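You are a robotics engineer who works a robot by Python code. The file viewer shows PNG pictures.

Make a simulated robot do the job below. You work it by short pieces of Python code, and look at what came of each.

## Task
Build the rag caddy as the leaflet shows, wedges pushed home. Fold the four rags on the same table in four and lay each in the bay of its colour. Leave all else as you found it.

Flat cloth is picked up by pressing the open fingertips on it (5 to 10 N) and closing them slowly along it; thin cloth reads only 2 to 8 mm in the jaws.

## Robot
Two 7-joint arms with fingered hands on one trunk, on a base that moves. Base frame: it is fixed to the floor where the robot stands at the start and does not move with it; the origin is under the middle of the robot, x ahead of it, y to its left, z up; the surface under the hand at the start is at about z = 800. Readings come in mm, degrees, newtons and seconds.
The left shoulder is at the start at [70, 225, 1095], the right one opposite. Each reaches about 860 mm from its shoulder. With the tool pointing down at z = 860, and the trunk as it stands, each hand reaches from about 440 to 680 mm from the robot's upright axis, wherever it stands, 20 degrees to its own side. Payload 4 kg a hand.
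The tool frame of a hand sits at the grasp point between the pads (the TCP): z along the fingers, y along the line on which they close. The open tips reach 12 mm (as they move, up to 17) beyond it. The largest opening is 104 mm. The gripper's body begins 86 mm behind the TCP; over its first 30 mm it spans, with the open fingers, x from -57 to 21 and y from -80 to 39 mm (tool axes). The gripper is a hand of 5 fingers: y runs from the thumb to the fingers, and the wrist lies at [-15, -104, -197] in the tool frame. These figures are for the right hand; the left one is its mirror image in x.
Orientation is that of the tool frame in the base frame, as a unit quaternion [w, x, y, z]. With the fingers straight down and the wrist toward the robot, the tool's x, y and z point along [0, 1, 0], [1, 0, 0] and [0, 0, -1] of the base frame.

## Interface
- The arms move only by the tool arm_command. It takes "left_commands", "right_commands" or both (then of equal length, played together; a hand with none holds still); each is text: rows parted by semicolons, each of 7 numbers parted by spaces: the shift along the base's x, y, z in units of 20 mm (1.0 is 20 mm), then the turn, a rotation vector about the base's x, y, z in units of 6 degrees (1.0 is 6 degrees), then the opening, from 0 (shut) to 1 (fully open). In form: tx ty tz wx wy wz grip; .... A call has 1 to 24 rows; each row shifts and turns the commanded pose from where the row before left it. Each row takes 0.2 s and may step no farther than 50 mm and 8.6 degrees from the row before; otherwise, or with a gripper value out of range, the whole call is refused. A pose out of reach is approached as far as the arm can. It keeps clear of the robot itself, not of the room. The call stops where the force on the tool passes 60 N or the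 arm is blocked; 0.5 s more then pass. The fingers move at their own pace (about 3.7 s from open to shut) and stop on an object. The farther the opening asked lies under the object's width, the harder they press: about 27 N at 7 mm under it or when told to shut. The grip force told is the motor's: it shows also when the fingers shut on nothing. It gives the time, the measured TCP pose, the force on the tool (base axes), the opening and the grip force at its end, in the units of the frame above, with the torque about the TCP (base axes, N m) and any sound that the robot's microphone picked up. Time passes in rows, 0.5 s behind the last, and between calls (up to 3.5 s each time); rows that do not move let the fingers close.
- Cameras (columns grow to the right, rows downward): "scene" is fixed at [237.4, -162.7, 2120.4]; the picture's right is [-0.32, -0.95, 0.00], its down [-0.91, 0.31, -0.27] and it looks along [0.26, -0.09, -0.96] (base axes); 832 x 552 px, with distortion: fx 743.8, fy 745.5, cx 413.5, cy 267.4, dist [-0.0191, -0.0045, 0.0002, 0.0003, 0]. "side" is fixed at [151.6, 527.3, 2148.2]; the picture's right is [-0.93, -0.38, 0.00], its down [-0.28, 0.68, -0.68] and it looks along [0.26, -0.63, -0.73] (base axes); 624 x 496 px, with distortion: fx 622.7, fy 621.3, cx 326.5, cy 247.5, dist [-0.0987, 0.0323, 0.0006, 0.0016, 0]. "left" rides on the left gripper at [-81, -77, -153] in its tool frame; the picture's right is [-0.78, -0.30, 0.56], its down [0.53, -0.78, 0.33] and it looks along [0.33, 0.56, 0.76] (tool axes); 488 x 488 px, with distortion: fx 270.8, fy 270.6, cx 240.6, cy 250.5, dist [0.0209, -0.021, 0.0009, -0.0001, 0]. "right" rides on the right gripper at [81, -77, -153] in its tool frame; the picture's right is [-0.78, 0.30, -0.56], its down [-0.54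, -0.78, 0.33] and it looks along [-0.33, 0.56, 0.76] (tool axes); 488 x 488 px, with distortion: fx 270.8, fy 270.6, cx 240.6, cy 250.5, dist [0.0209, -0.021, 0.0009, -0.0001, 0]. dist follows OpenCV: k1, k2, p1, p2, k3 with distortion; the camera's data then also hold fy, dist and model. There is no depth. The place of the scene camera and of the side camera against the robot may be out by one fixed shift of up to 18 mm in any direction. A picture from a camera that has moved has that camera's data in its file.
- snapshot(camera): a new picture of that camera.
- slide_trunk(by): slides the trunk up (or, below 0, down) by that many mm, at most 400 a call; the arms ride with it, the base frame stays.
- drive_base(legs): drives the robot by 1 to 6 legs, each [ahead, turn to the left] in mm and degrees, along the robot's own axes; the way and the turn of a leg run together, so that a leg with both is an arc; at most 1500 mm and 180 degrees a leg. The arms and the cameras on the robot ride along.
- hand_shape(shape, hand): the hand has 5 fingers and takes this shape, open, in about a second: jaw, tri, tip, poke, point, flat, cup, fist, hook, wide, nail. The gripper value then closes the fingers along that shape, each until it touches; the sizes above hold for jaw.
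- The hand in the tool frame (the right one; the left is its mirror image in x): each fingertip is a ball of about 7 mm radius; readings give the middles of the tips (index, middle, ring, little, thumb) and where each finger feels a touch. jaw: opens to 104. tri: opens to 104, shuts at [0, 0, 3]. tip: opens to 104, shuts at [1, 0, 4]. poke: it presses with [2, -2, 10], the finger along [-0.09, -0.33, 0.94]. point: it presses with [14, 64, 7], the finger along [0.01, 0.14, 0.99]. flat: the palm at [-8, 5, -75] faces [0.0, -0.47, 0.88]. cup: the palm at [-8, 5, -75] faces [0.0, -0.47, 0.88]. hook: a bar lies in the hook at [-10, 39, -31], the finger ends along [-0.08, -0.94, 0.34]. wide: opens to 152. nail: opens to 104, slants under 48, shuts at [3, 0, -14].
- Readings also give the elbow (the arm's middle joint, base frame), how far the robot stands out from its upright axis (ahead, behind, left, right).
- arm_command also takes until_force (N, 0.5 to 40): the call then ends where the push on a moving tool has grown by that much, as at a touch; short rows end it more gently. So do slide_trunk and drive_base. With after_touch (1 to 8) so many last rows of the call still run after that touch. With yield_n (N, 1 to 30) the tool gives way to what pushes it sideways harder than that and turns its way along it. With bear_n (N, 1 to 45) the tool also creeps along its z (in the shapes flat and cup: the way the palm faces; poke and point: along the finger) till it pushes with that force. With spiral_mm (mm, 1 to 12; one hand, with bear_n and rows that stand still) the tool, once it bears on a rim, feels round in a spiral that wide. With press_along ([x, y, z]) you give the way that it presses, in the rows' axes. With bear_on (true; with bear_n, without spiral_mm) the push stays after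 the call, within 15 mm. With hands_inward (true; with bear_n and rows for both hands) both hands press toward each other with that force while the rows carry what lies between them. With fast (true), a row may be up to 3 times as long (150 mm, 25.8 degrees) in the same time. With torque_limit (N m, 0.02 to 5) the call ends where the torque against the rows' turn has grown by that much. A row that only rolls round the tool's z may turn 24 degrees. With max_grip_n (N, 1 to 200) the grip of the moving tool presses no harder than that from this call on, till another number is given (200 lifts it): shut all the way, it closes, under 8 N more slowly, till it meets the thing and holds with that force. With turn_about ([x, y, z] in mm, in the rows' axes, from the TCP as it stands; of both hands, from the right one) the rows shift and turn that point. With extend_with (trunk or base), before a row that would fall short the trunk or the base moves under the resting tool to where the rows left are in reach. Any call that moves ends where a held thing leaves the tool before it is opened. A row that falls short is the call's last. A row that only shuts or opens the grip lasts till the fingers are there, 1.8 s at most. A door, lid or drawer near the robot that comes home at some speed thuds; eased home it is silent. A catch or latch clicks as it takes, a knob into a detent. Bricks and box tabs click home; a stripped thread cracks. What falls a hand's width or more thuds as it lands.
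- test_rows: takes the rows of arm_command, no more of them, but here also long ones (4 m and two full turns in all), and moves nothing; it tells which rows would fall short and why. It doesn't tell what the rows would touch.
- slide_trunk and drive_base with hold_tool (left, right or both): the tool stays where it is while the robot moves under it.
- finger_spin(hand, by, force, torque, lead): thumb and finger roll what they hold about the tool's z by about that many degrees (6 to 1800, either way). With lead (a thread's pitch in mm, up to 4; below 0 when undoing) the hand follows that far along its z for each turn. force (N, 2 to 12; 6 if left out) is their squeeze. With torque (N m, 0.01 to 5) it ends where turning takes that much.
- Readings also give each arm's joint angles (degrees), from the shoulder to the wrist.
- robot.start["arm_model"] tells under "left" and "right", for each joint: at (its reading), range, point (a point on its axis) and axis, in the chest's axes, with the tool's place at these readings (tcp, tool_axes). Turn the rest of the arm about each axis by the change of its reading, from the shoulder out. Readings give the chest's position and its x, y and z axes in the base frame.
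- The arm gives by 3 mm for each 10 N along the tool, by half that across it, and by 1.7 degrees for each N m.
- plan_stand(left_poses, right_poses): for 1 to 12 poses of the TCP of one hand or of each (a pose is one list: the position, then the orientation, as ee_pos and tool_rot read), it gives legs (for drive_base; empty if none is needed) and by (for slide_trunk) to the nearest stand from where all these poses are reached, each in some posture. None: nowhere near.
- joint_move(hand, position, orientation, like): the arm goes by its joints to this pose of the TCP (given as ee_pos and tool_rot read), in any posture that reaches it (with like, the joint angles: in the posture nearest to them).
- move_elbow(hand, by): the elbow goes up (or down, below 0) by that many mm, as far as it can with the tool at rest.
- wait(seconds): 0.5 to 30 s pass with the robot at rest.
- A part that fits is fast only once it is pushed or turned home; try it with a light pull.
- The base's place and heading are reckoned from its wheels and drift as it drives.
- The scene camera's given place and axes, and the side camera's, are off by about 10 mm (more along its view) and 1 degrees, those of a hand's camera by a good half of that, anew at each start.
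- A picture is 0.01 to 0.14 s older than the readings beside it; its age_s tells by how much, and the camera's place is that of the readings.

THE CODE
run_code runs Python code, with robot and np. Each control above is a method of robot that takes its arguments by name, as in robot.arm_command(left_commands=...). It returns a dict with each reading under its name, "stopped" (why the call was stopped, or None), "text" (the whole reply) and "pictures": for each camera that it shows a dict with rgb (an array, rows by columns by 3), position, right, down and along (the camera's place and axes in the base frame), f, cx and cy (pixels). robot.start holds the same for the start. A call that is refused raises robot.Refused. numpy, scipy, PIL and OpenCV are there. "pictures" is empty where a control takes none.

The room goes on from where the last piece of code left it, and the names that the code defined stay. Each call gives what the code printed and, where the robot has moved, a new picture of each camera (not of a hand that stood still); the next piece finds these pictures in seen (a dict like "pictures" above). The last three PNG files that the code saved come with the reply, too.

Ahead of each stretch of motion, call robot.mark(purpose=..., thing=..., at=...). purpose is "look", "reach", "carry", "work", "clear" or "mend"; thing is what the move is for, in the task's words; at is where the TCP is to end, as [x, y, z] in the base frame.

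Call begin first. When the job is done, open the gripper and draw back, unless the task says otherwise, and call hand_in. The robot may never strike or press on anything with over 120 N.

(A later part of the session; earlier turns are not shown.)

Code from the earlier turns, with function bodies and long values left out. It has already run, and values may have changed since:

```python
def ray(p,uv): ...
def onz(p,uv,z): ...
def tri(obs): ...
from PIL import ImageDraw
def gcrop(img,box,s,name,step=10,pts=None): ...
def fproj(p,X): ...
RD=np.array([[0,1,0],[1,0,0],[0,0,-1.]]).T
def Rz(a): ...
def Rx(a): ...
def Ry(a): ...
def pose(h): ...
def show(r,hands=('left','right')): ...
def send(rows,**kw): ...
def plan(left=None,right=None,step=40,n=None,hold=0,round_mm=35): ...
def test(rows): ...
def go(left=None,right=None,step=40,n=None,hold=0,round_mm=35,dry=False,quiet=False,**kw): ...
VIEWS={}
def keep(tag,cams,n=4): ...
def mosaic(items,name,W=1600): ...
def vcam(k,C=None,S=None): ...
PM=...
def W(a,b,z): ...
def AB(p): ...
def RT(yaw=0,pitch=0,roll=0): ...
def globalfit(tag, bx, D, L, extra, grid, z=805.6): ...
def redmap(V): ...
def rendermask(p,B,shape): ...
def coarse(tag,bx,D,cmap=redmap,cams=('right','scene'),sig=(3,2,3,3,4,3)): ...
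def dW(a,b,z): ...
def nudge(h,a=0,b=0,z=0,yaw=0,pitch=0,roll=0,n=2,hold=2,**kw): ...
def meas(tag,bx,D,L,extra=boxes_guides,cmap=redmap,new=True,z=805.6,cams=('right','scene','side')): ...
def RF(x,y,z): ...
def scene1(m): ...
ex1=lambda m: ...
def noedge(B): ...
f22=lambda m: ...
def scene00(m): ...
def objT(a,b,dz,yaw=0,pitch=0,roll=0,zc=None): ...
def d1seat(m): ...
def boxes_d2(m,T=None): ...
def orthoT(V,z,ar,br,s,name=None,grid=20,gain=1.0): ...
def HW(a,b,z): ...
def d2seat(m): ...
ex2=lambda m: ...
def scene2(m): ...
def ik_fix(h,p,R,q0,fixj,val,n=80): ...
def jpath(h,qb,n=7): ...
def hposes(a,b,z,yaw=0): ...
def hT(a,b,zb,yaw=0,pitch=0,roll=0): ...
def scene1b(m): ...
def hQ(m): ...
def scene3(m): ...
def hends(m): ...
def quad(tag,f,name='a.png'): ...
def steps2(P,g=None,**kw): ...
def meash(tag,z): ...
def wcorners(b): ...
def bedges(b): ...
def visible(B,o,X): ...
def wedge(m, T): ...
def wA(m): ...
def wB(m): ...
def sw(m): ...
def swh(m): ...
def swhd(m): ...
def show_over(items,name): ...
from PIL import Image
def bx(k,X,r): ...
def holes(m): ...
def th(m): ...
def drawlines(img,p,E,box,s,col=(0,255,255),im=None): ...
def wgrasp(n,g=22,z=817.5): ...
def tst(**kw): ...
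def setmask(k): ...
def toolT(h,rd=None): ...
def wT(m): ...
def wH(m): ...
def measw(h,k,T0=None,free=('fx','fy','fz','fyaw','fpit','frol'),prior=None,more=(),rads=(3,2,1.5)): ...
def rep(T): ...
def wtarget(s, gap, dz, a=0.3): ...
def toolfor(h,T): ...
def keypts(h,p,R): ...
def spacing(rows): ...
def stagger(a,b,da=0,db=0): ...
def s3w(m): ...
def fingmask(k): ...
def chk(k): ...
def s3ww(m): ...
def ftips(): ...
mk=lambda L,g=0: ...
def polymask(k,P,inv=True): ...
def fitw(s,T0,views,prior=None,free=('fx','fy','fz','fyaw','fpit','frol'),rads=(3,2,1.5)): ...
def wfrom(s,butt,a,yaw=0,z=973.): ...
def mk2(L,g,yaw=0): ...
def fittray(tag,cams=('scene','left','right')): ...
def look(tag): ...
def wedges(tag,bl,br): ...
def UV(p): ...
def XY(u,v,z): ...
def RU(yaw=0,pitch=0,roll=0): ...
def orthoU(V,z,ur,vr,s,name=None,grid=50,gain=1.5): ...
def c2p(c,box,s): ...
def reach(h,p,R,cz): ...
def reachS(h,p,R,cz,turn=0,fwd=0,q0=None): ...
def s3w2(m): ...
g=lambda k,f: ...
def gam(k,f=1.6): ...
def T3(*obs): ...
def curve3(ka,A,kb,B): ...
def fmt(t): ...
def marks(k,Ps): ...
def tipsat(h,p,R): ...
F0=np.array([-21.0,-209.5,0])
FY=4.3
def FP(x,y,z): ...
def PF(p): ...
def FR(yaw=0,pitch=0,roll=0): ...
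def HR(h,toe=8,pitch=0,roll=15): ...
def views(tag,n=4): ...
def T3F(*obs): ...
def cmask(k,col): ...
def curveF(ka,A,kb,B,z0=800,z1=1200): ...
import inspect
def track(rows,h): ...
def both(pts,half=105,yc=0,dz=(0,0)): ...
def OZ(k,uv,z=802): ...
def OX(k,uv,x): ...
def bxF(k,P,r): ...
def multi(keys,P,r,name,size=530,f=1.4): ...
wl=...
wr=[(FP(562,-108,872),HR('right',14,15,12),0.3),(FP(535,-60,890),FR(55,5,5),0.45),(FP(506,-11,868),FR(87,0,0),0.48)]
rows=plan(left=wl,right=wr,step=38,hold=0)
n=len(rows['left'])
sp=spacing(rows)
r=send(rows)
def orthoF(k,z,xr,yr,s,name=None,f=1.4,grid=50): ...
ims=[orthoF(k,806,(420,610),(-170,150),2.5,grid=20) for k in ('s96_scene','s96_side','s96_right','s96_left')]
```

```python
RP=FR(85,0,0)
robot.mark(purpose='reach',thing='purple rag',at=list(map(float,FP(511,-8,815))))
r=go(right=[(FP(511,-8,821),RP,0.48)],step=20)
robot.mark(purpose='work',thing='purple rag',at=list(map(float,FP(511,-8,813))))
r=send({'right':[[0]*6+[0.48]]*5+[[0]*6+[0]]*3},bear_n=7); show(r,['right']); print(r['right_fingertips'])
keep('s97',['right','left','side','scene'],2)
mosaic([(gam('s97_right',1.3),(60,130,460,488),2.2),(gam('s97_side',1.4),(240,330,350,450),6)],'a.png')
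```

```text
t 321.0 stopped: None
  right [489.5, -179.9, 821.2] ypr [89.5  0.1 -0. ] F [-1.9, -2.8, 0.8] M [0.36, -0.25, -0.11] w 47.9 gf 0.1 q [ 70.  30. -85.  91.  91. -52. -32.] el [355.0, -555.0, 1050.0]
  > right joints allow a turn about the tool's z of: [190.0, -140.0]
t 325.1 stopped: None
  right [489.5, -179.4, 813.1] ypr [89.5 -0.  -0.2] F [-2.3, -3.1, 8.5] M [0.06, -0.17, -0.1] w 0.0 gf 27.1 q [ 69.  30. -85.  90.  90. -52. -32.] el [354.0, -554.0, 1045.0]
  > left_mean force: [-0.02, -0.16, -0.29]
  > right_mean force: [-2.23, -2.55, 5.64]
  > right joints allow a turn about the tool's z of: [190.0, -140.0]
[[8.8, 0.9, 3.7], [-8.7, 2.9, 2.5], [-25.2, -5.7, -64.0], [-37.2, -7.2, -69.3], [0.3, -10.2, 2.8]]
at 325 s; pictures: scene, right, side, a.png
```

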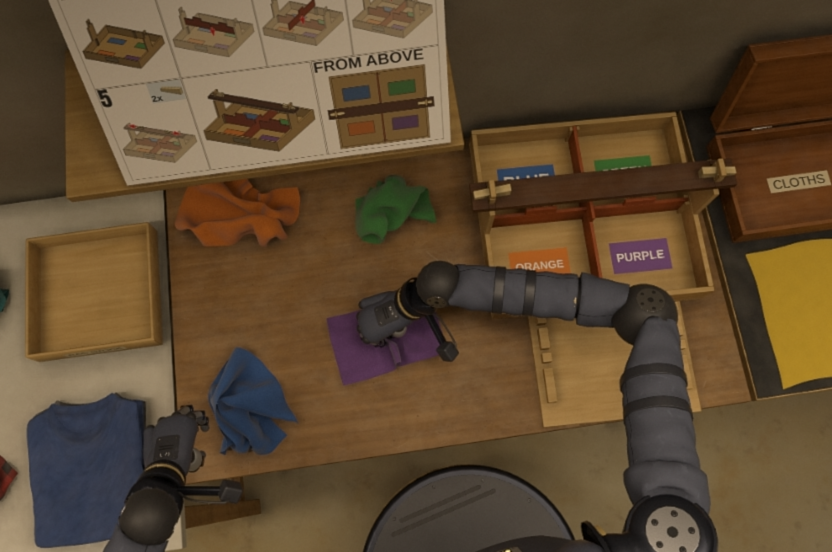

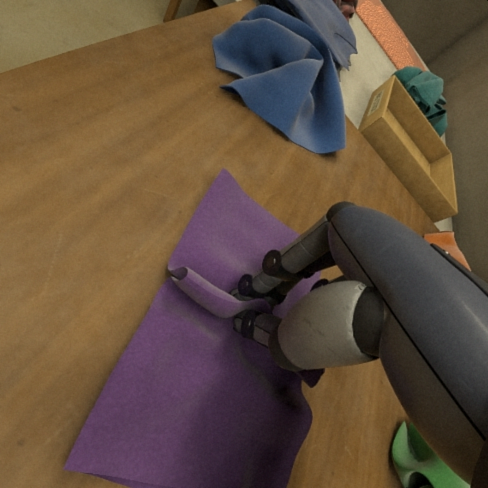

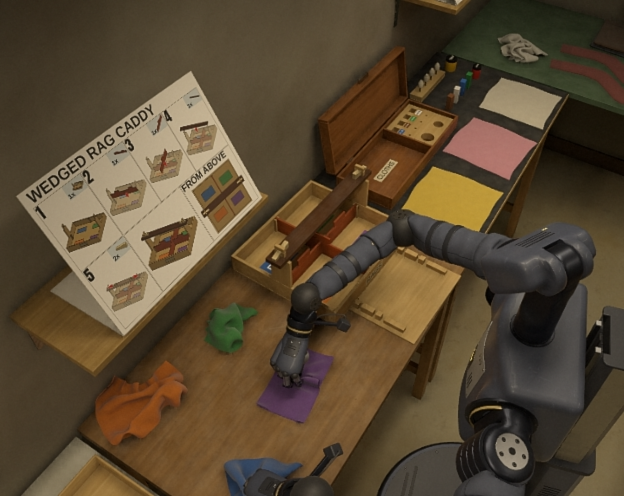

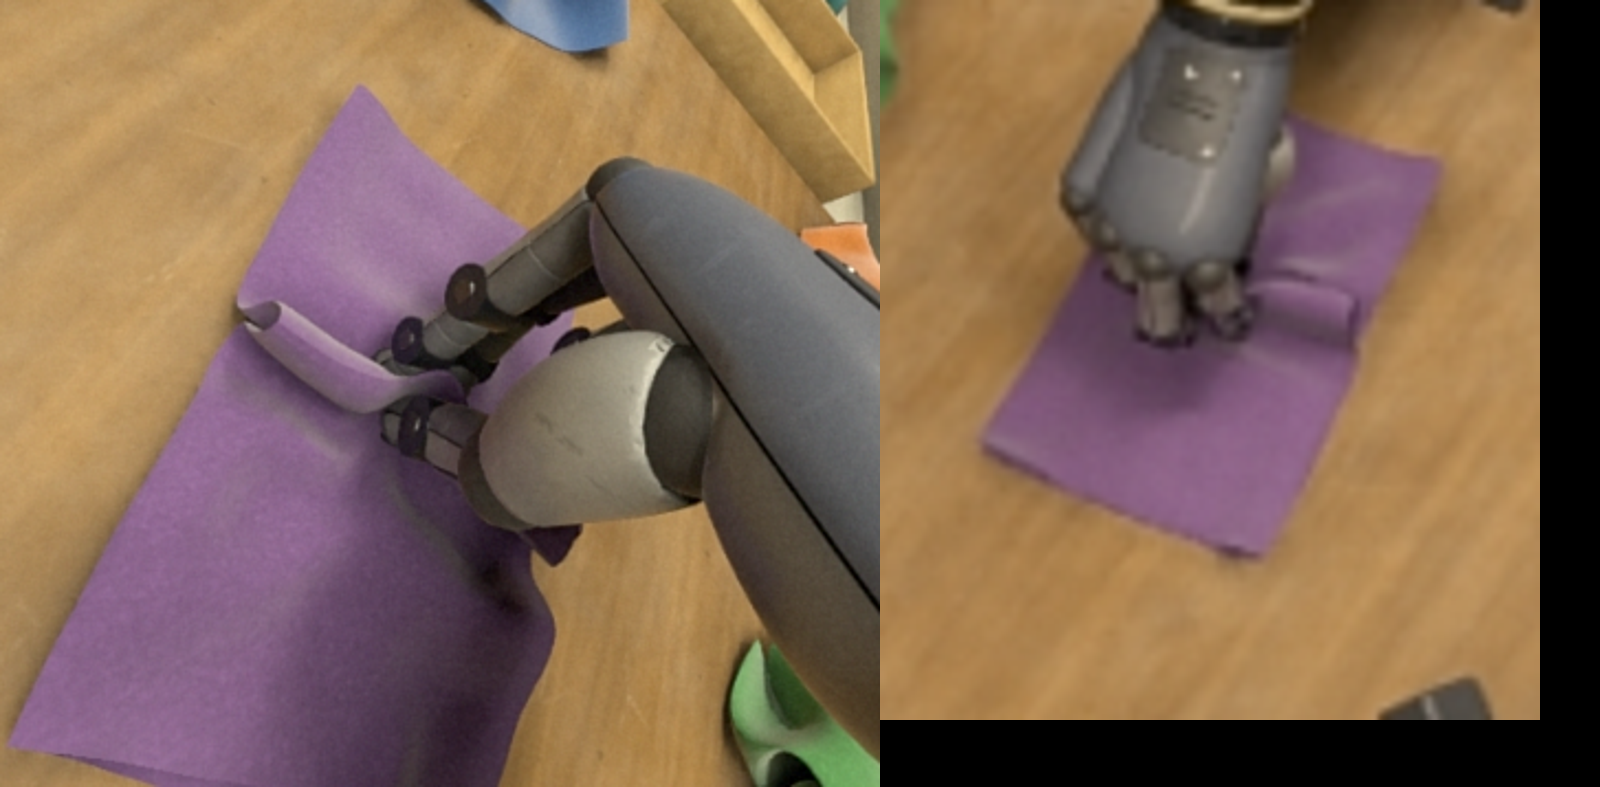

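```python
ims=[orthoF(k,806,(420,610),(-170,150),2.5,grid=20) for k in ('s97_scene','s97_side','s97_right','s97_left')]
Image.fromarray(np.vstack([np.hstack(ims[:2]),np.hstack(ims[2:])])).save('b.png')
robot.mark(purpose='work',thing='purple rag',at=list(map(float,FP(511,-8,950))))
r=go(right=[(FP(511,-10,950),RP,0)],step=20,hold=1)
views('s98',2)
mosaic([(gam('s98_right',1.3),(60,130,460,488),2.0),(gam('s98_left',1.4),(338,0,488,150),3),(gam('s98_side',1.4),(240,310,350,440),3)],'a.png')
```

```text
t 327.6 stopped: None
  right [488.9, -181.6, 945.8] ypr [89.2  0.   0.1] F [-2.1, -1.7, -1.8] M [0.25, -0.25, -0.34] w 0.0 gf 27.3 q [ 81.  32. -79.  96.  97. -63. -25.] el [365.0, -563.0, 1107.0]
  > right joints allow a turn about the tool's z of: [190.0, -140.0]
at 330 s; pictures: scene, right, side, b.png, a.png
```

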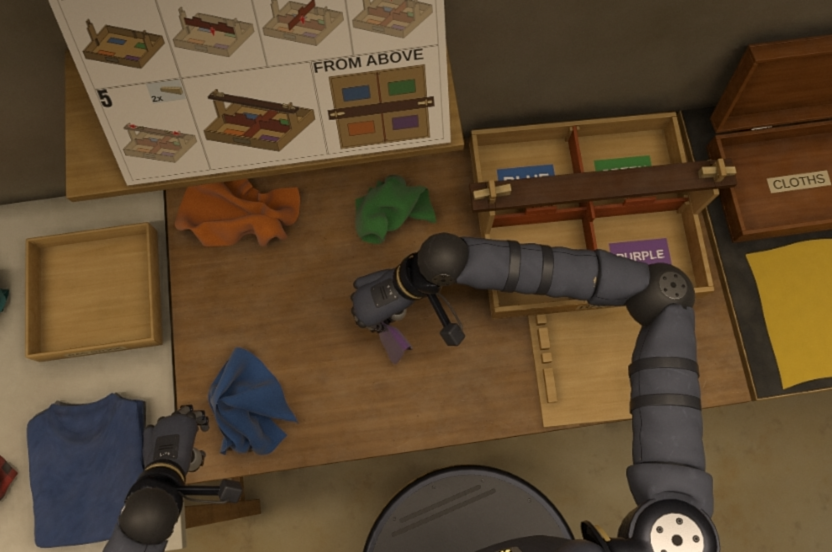

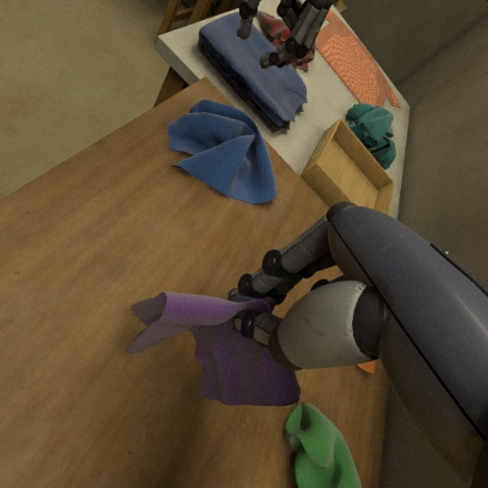

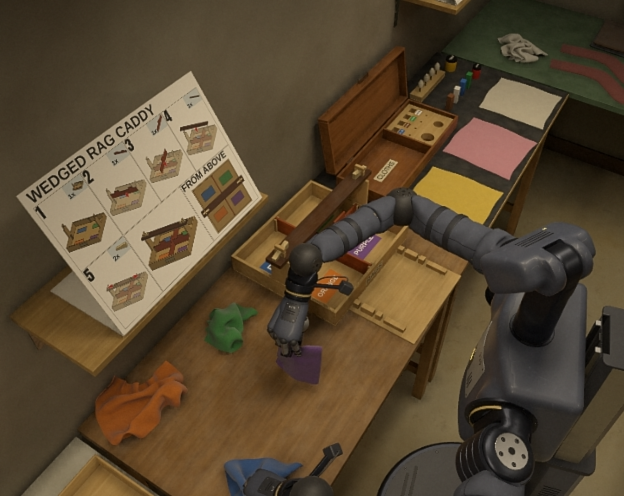

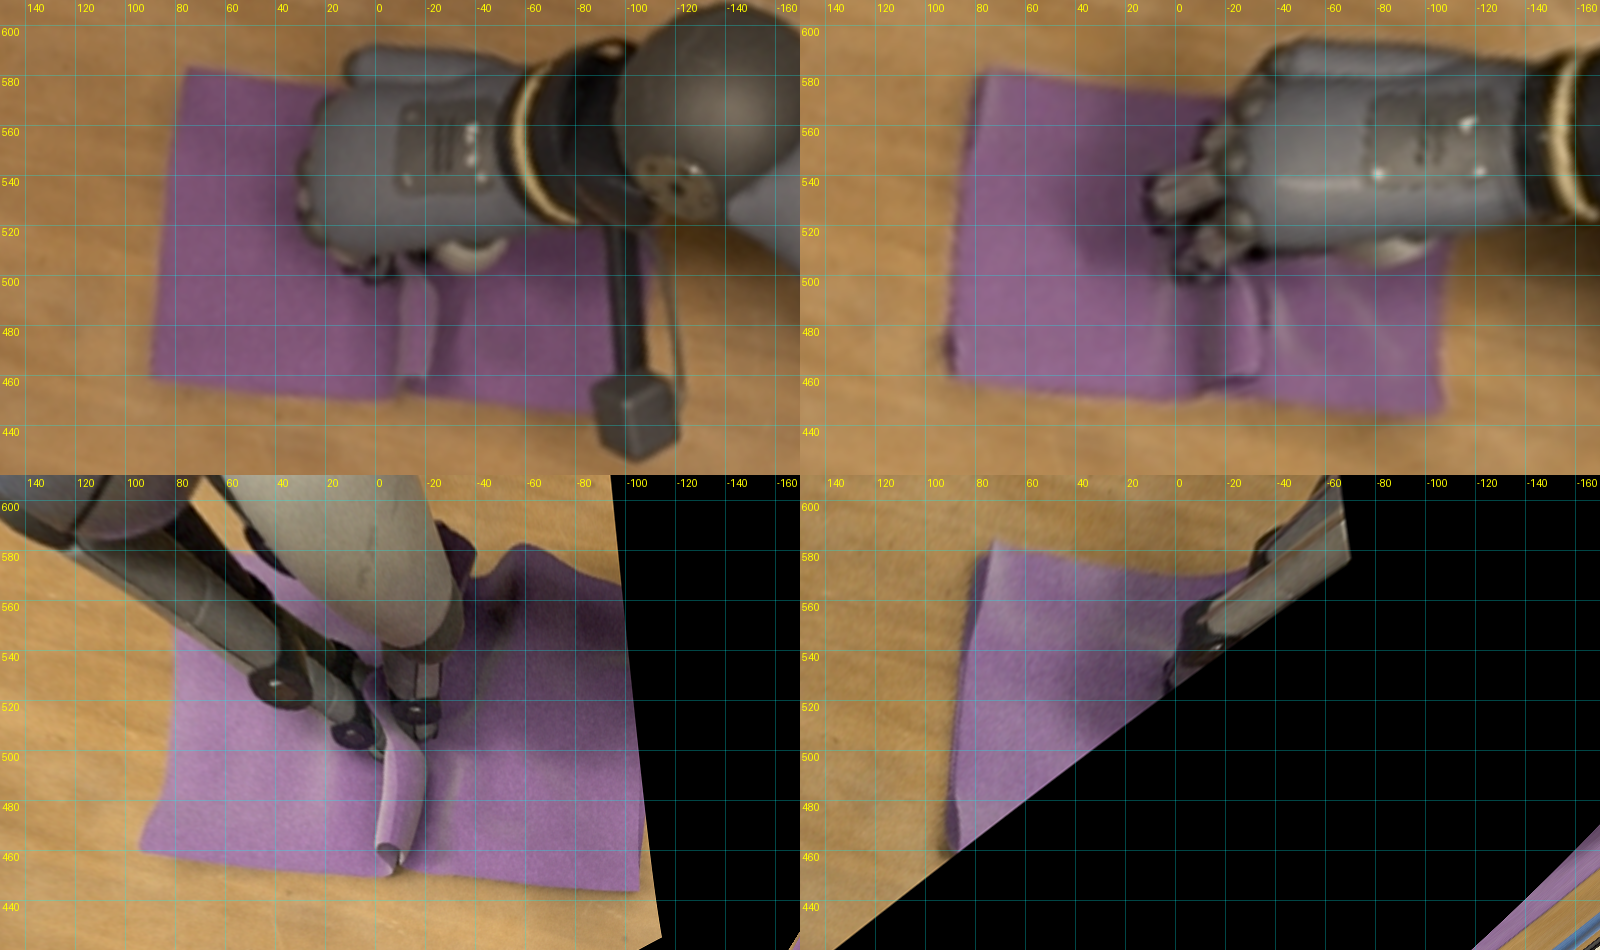

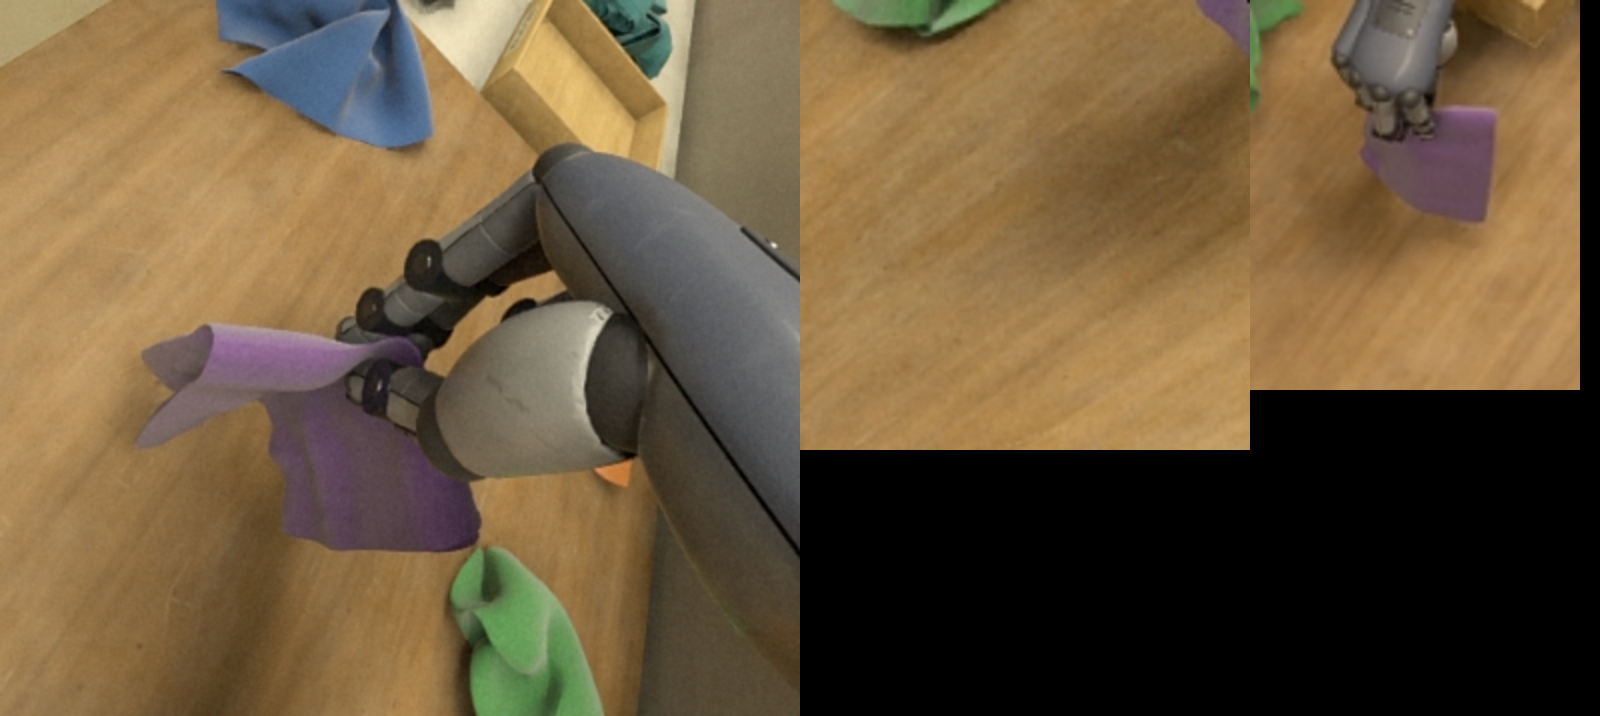

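```python
views('s98',3)
gcrop(gam('s98_right',1.5),(110,270,330,430),5,'a.png',step=20)
mosaic([(gam('s98_side',1.5),(260,330,340,400),8),(gam('s98_scene',1.5),(350,300,430,370),8)],'b.png')
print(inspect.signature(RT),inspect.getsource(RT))
print(T3F(('s98_right',(131,308)),('s98_side',(318,384)),('s98_scene',(396,364))))
print(T3F(('s98_right',(128,354)),('s98_scene',(411,347))))
print(T3F(('s98_right',(163,293)),('s98_side',(321,347))))
```

```text
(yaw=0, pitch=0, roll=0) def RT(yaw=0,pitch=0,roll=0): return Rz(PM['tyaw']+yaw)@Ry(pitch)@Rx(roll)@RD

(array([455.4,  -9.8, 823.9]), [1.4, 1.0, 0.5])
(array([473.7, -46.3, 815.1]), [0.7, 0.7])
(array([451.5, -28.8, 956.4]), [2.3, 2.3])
at 330 s; pictures: a.png, b.png
```

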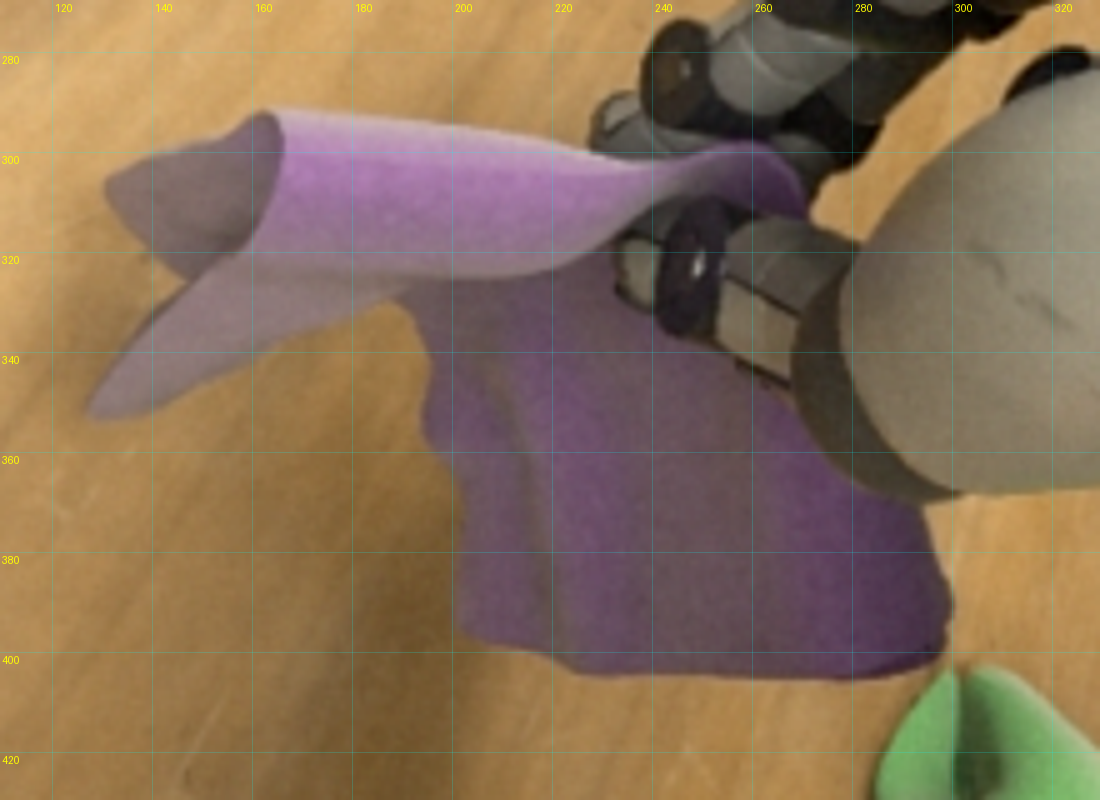

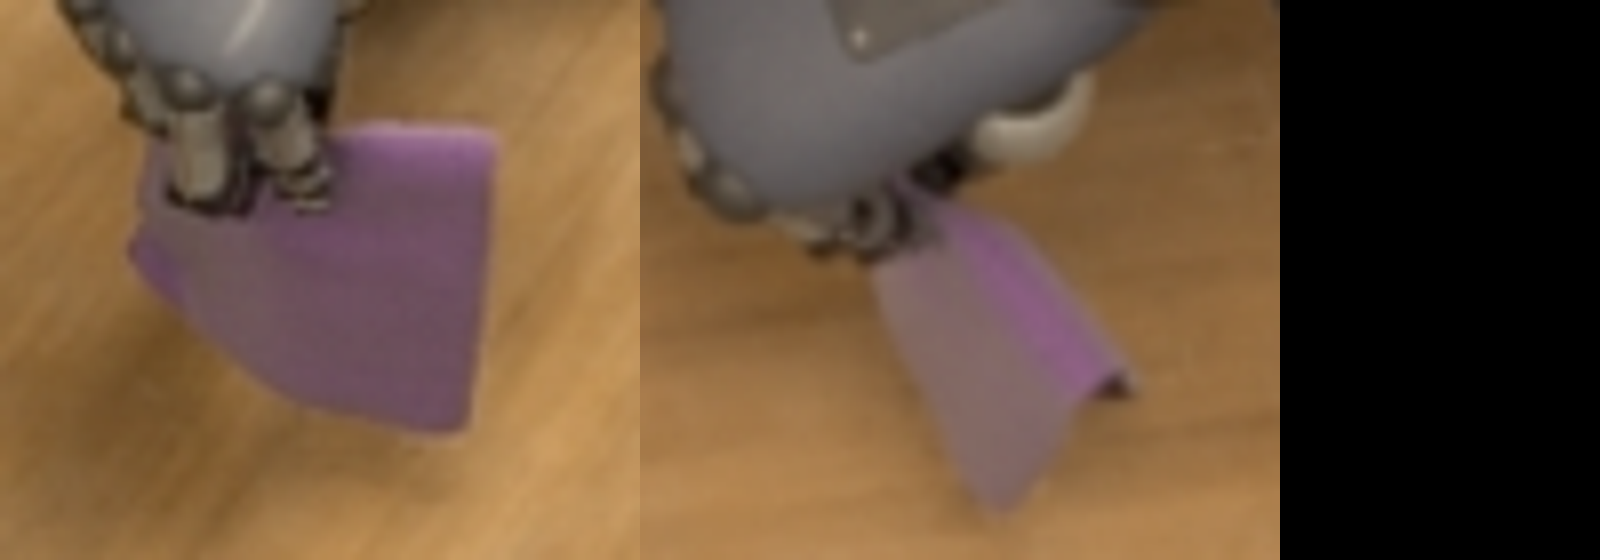

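```python
def RB(lean=4,yaw=90,tilt=0):
    # lean: body toward -a ; tilt: body toward -b
    return Rz(PM['tyaw'])@Ry(-lean)@Rx(tilt)@Rz(yaw)@RD
R_=RB(); print((R_@np.array([0,0,-1.]))@Rz(PM['tyaw']), (RB(0,90,10)@np.array([0,0,-1.]))@Rz(PM['tyaw']))
print(AB(pose('right')[0]))
w=[(W(-112,270,1015),RB(2,96),0),(W(-102,-20,1020),RB(),0),(W(-96,-122,1005),RB(),0),(W(-96,-130,950),RB(),0)]
rows=plan(right=w,step=42,hold=0,round_mm=45); print(len(rows['right']),fmt(test(rows)))
print([tuple(np.round(AB(p))) for p in track(rows,'right')])
```

```text
[-0.1 -0.   1. ] [-0.  -0.2  1. ]
[-189.9  389.9  945.8]
16 every row is in reach
[(np.float64(-178.0), np.float64(371.0), np.float64(957.0)), (np.float64(-158.0), np.float64(340.0), np.float64(974.0)), (np.float64(-138.0), np.float64(309.0), np.float64(992.0)), (np.float64(-118.0), np.float64(278.0), np.float64(1010.0)), (np.float64(-111.0), np.float64(240.0), np.float64(1016.0)), (np.float64(-110.0), np.float64(199.0), np.float64(1016.0)), (np.float64(-108.0), np.float64(158.0), np.float64(1017.0)), (np.float64(-107.0), np.float64(117.0), np.float64(1018.0)), (np.float64(-105.0), np.float64(76.0), np.float64(1018.0)), (np.float64(-104.0), np.float64(35.0), np.float64(1019.0)), (np.float64(-102.0), np.float64(-5.0), np.float64(1020.0)), (np.float64(-100.0), np.float64(-46.0), np.float64(1016.0)), (np.float64(-98.0), np.float64(-86.0), np.float64(1010.0)), (np.float64(-96.0), np.float64(-120.0), np.float64(997.0)), (np.float64(-96.0), np.float64(-127.0), np.float64(968.0)), (np.float64(-96.0), np.float64(-130.0), np.float64(950.0))]
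at 330 s; pictures: scene, side
```

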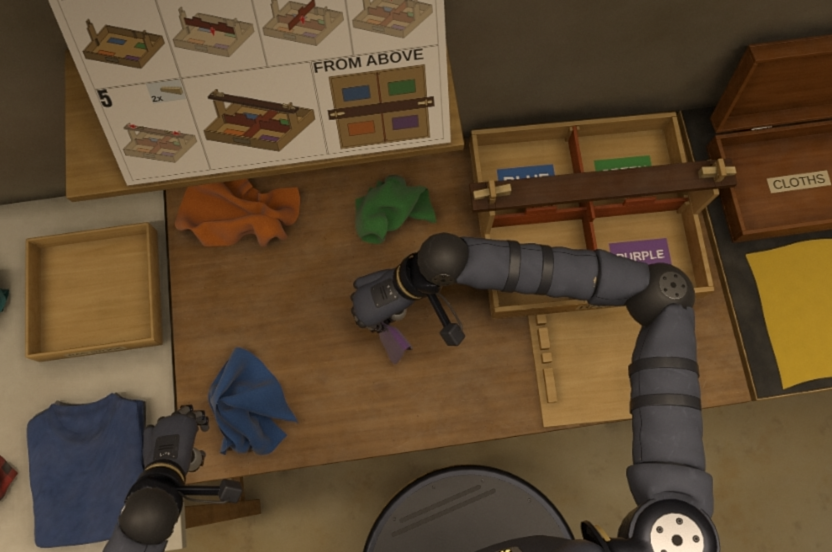

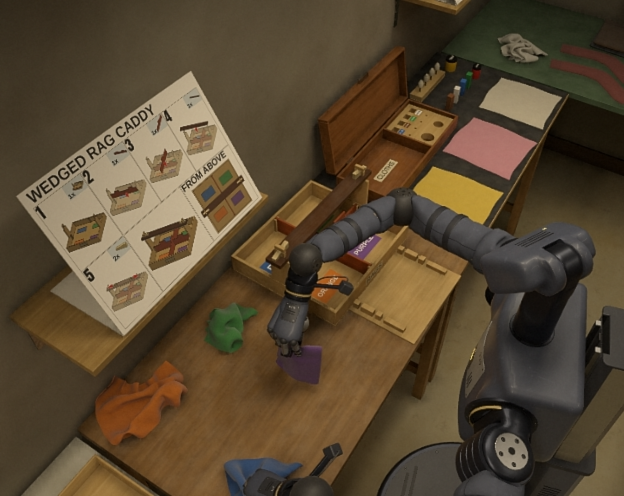

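```python
robot.mark(purpose='carry',thing='purple rag',at=list(map(float,W(-96,-62,832))))
r=send(rows); show(r,['right']); print(AB(pose('right')[0]))
keep('s99',['right','side','scene'],2)
mosaic([(gam('s99_right',1.2),(0,60,488,488),1.9),(gam('s99_side',1.4),(310,160,430,300),5)],'a.png')
```

```text
t 333.8 stopped: None
  right [469.3, -710.3, 949.7] ypr [77.7 -0.3 -3.8] F [-5.0, -2.8, 0.2] M [0.38, -0.5, -0.23] w 0.0 gf 26.2 q [ 67.  84. -65.  72. 124. -86. -88.] el [145.0, -750.0, 1138.0]
  > right joints allow a turn about the tool's z of: [230.0, -100.0]
[ -95.6 -130.7  949.7]
at 336 s; pictures: scene, right, side, a.png
```

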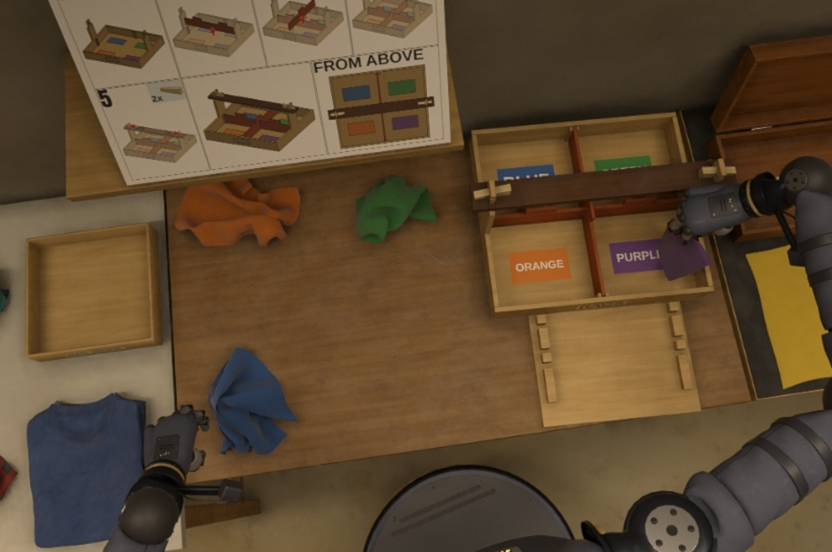

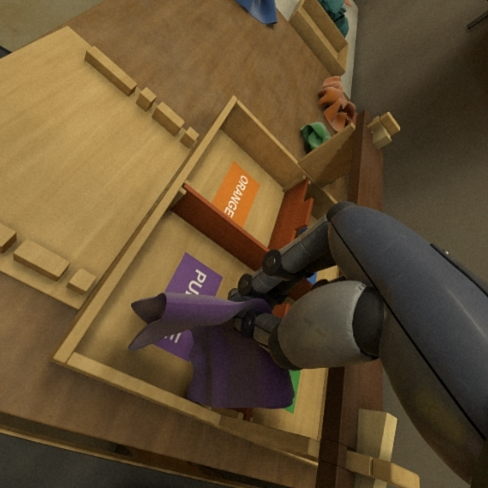

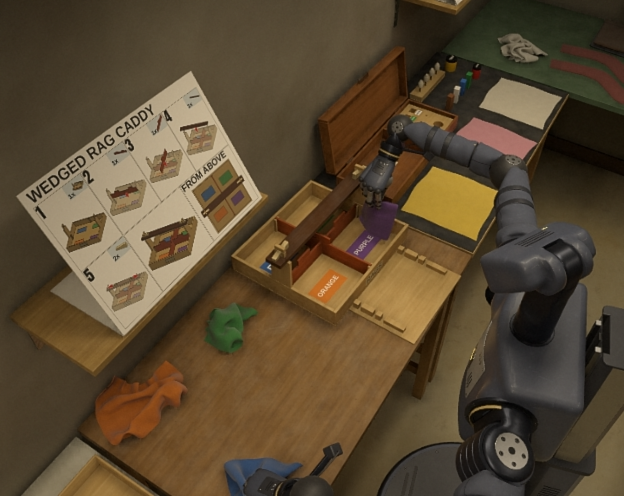

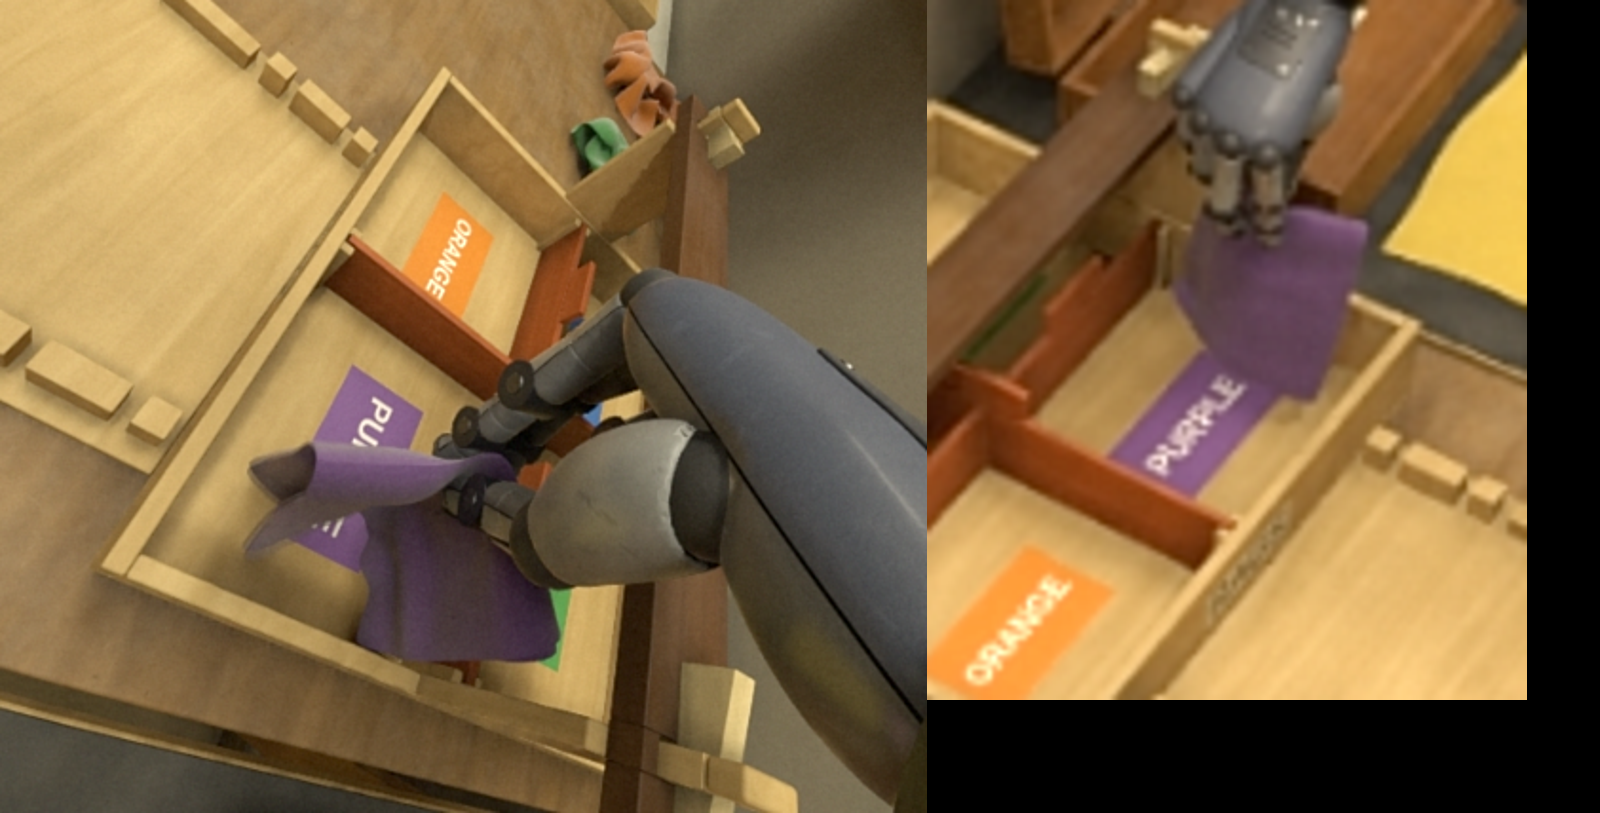

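```python
w=[(W(-96,-138,930),RB(),0),(W(-96,-120,902),RB(),0),(W(-95,-88,862),RB(),0),(W(-94,-56,835),RB(4,90,4),0)]
rows=plan(right=w,step=18,hold=1,round_mm=15); print(len(rows['right']),fmt(test(rows)))
r=send(rows); show(r,['right']); print(AB(pose('right')[0]))
keep('s100',['right','side','scene'],2)
mosaic([(gam('s100_right',1.2),(0,60,488,488),1.9),(gam('s100_side',1.4),(310,160,430,300),5)],'a.png')
```

```text
11 every row is in reach
t 337.9 stopped: None
  right [486.9, -637.1, 835.7] ypr [77.9 -3.6 -4.4] F [-0.9, -3.1, 0.3] M [0.32, -0.29, -0.05] w 0.0 gf 26.6 q [ 54.  78. -69.  77. 129. -66. -92.] el [163.0, -742.0, 1108.0]
  > right joints allow a turn about the tool's z of: [50.0, -110.0]
[-94.1 -55.4 835.7]
at 339 s; pictures: scene, right, side, a.png
```

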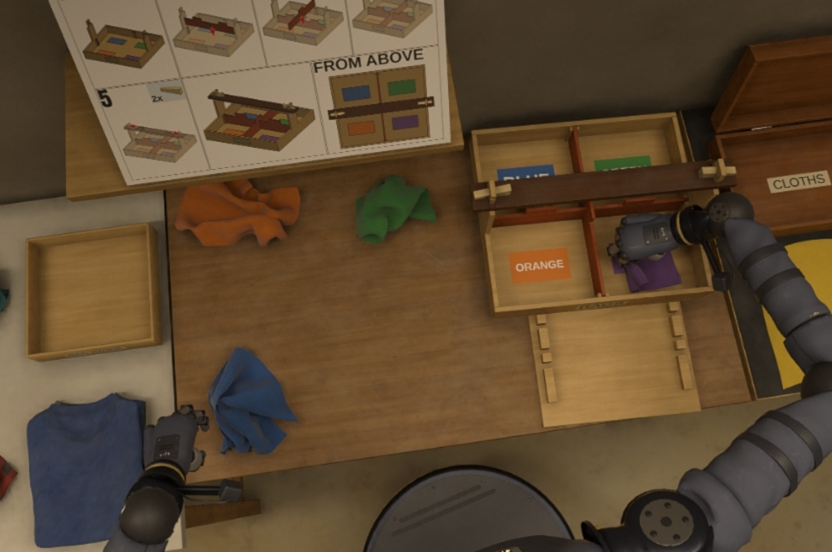

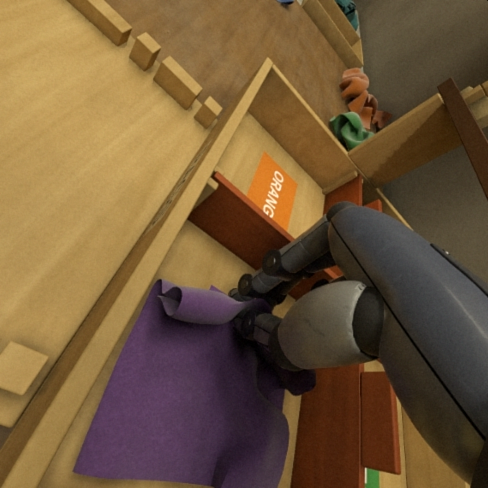

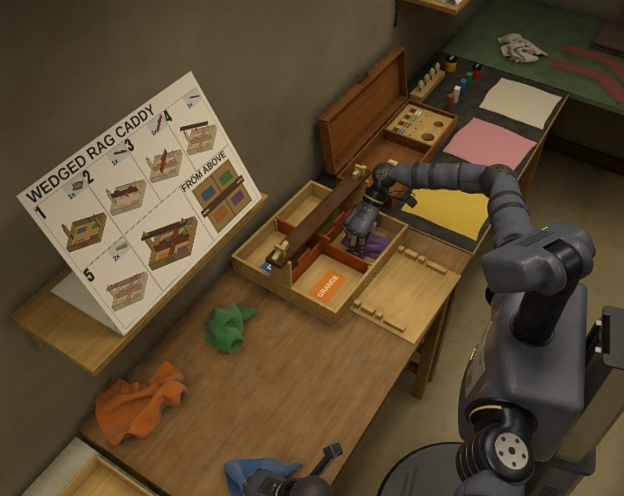

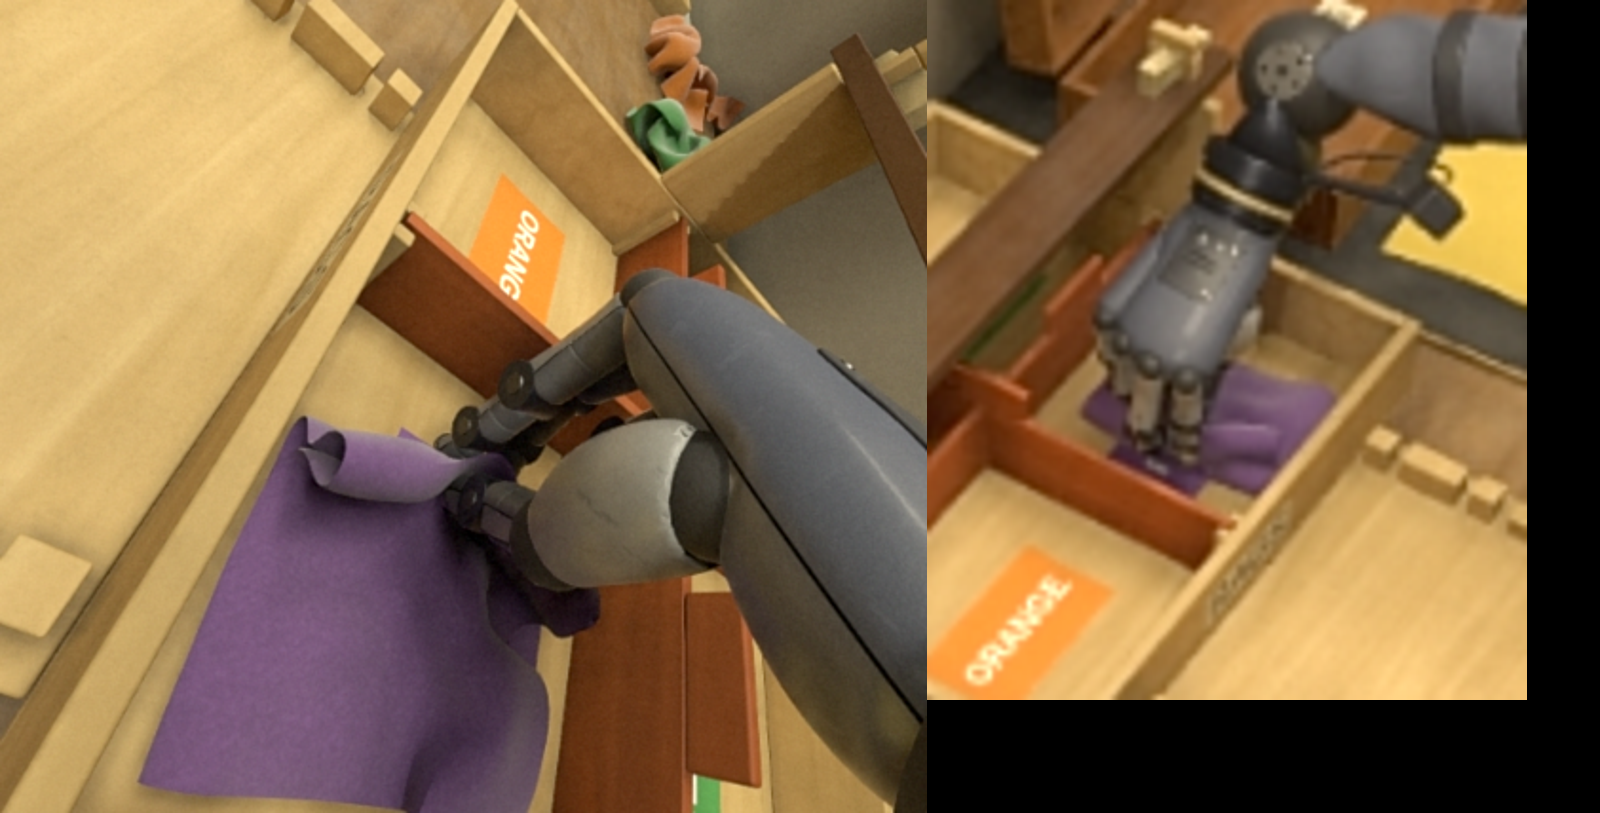

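```python
def OZT(k,uv,z=809): return AB(onz(vcam(k),np.array(uv,float),z).ravel())
def T3T(*obs):
    X,e=tri([(vcam(k),np.array(uv,float)) for k,uv in obs]);return AB(X),e
keep('s100',['right','side','scene'],5)
gcrop(gam('s100_right',1.5),(130,240,330,420),6,'a.png',step=20)
mosaic([(gam('s100_side',1.5),(335,220,405,275),11),(gam('s100_scene',1.5),(595,230,695,305),8)],'b.png')
print(OZT('s100_right',(73,472),812),OZT('s100_right',(161,280),815),OZT('s100_right',(287,440),815))
print(T3T(('s100_right',(73,472)),('s100_scene',(681,286))))
print(T3T(('s100_right',(161,280)),('s100_scene',(630,293))))
```

```text
[-146.3 -158.9  812. ] [-152.2  -63.   815. ] [ -22.1 -115.9  815. ]
(array([-147.4, -158.9,  807.7]), [2.3, 2.3])
(array([-152.9,  -61.5,  811.7]), [1.5, 1.5])
at 339 s; pictures: a.png, b.png
```

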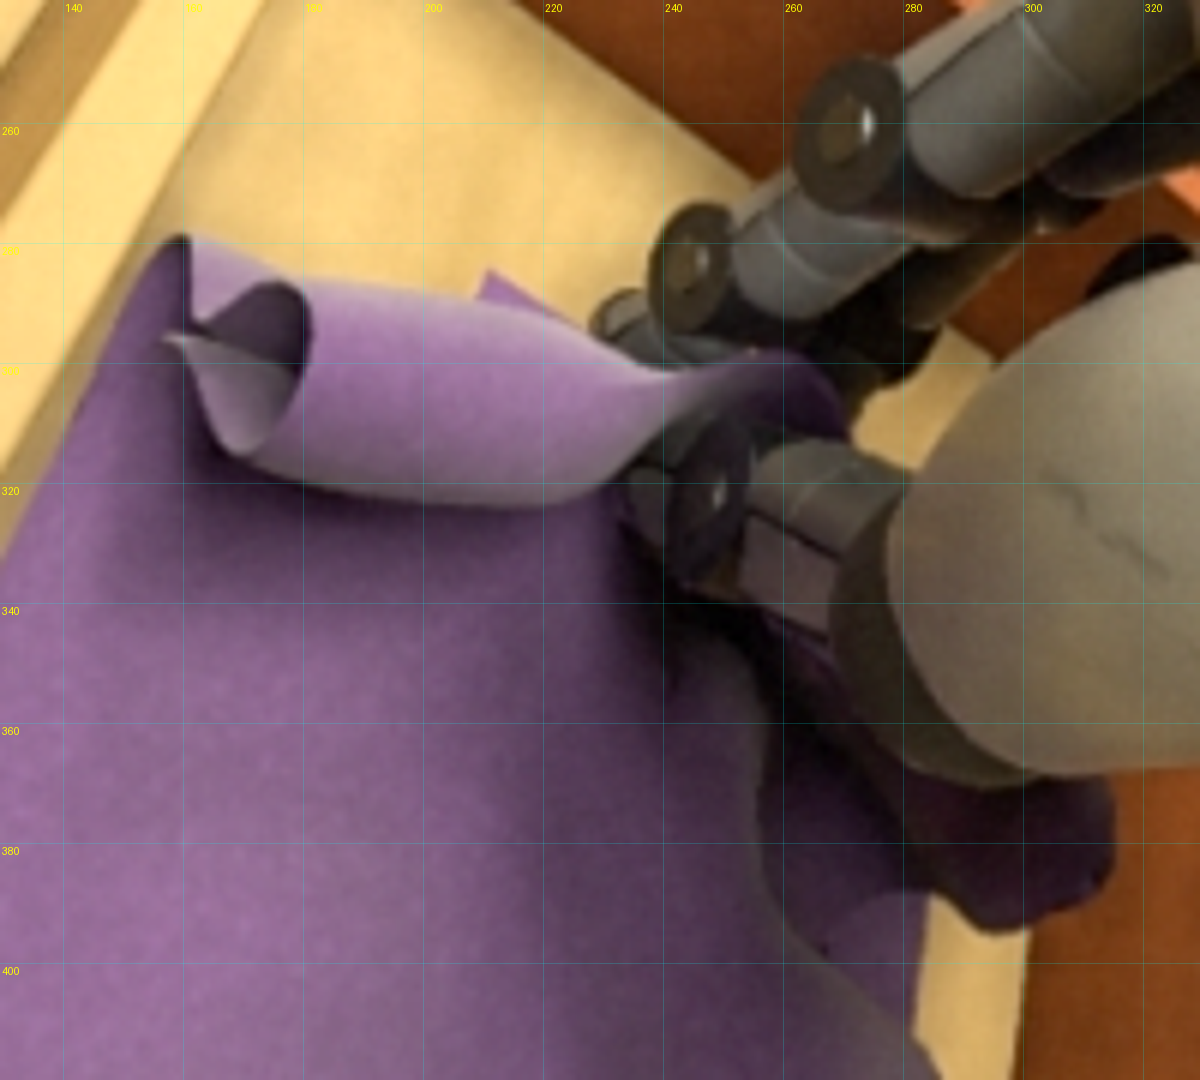

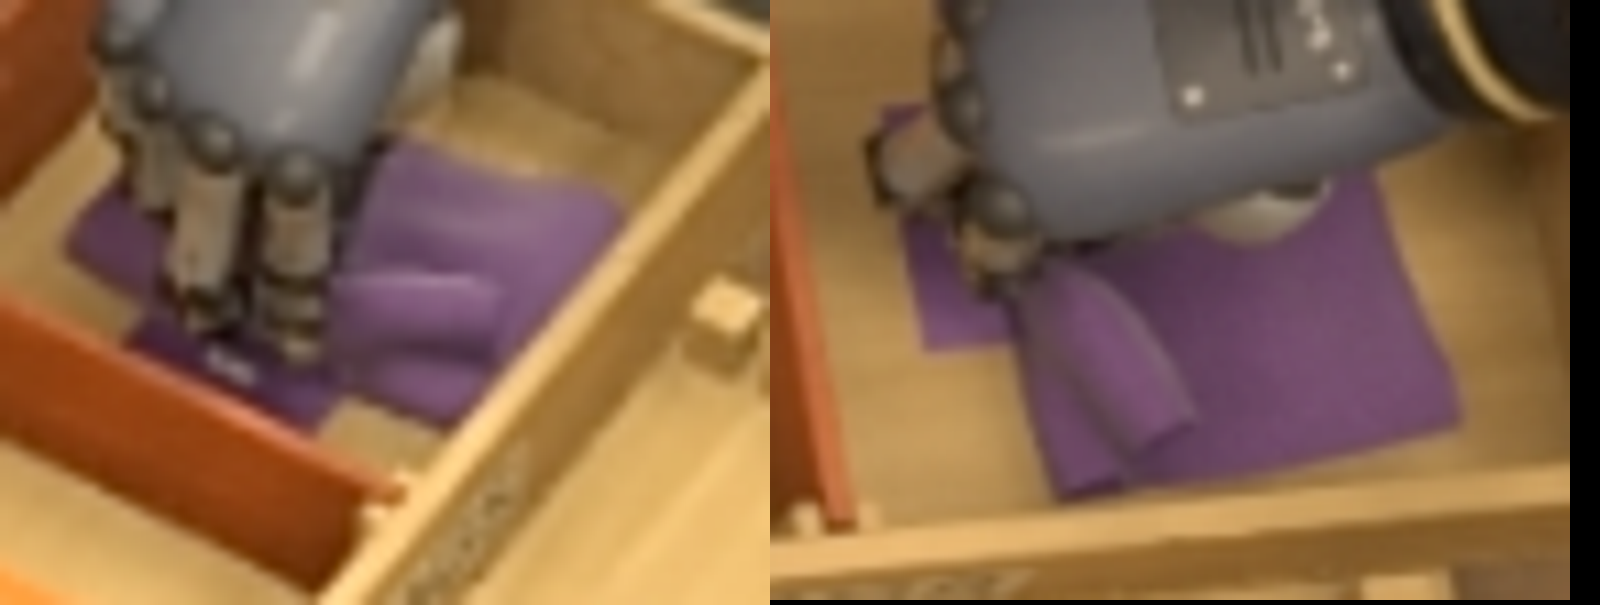

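```python
X,e=tri([(vcam('s100_scene'),np.array([608.8,250.])),(vcam('s100_side'),np.array([353.6,246.]))]);p,R=pose('right');print(AB(X),e,R.T@(X-p))
# outline of finger backs in the tool frame from the hand camera (planes x=+9 index)
c=vcam('s100_right')
for uv,x in [((229,290),9),((240,277),9),((247,272),9),((262,256),9),((272,248),9),((300,230),9),((330,208),9)]:
    o=R.T@(c['position']-p); d=R.T@ray(c,np.array(uv,float))[0]; print(uv,o+d*(x-o[0])/d[0])
```

```text
[-90.1 -20.1 870.9] [3.6, 3.6] [ -6.6  37.4 -32.5]
(229, 290) [ 9.  14.8 25.4]
(240, 277) [ 9.  23.4 14.7]
(247, 272) [ 9.  25.2  6.4]
(262, 256) [ 9.  34.3 -7.8]
(272, 248) [  9.   37.2 -17.9]
(300, 230) [  9.   40.2 -43.9]
(330, 208) [  9.   45.3 -66.2]
at 339 s; pictures: none, as the robot has not moved
```

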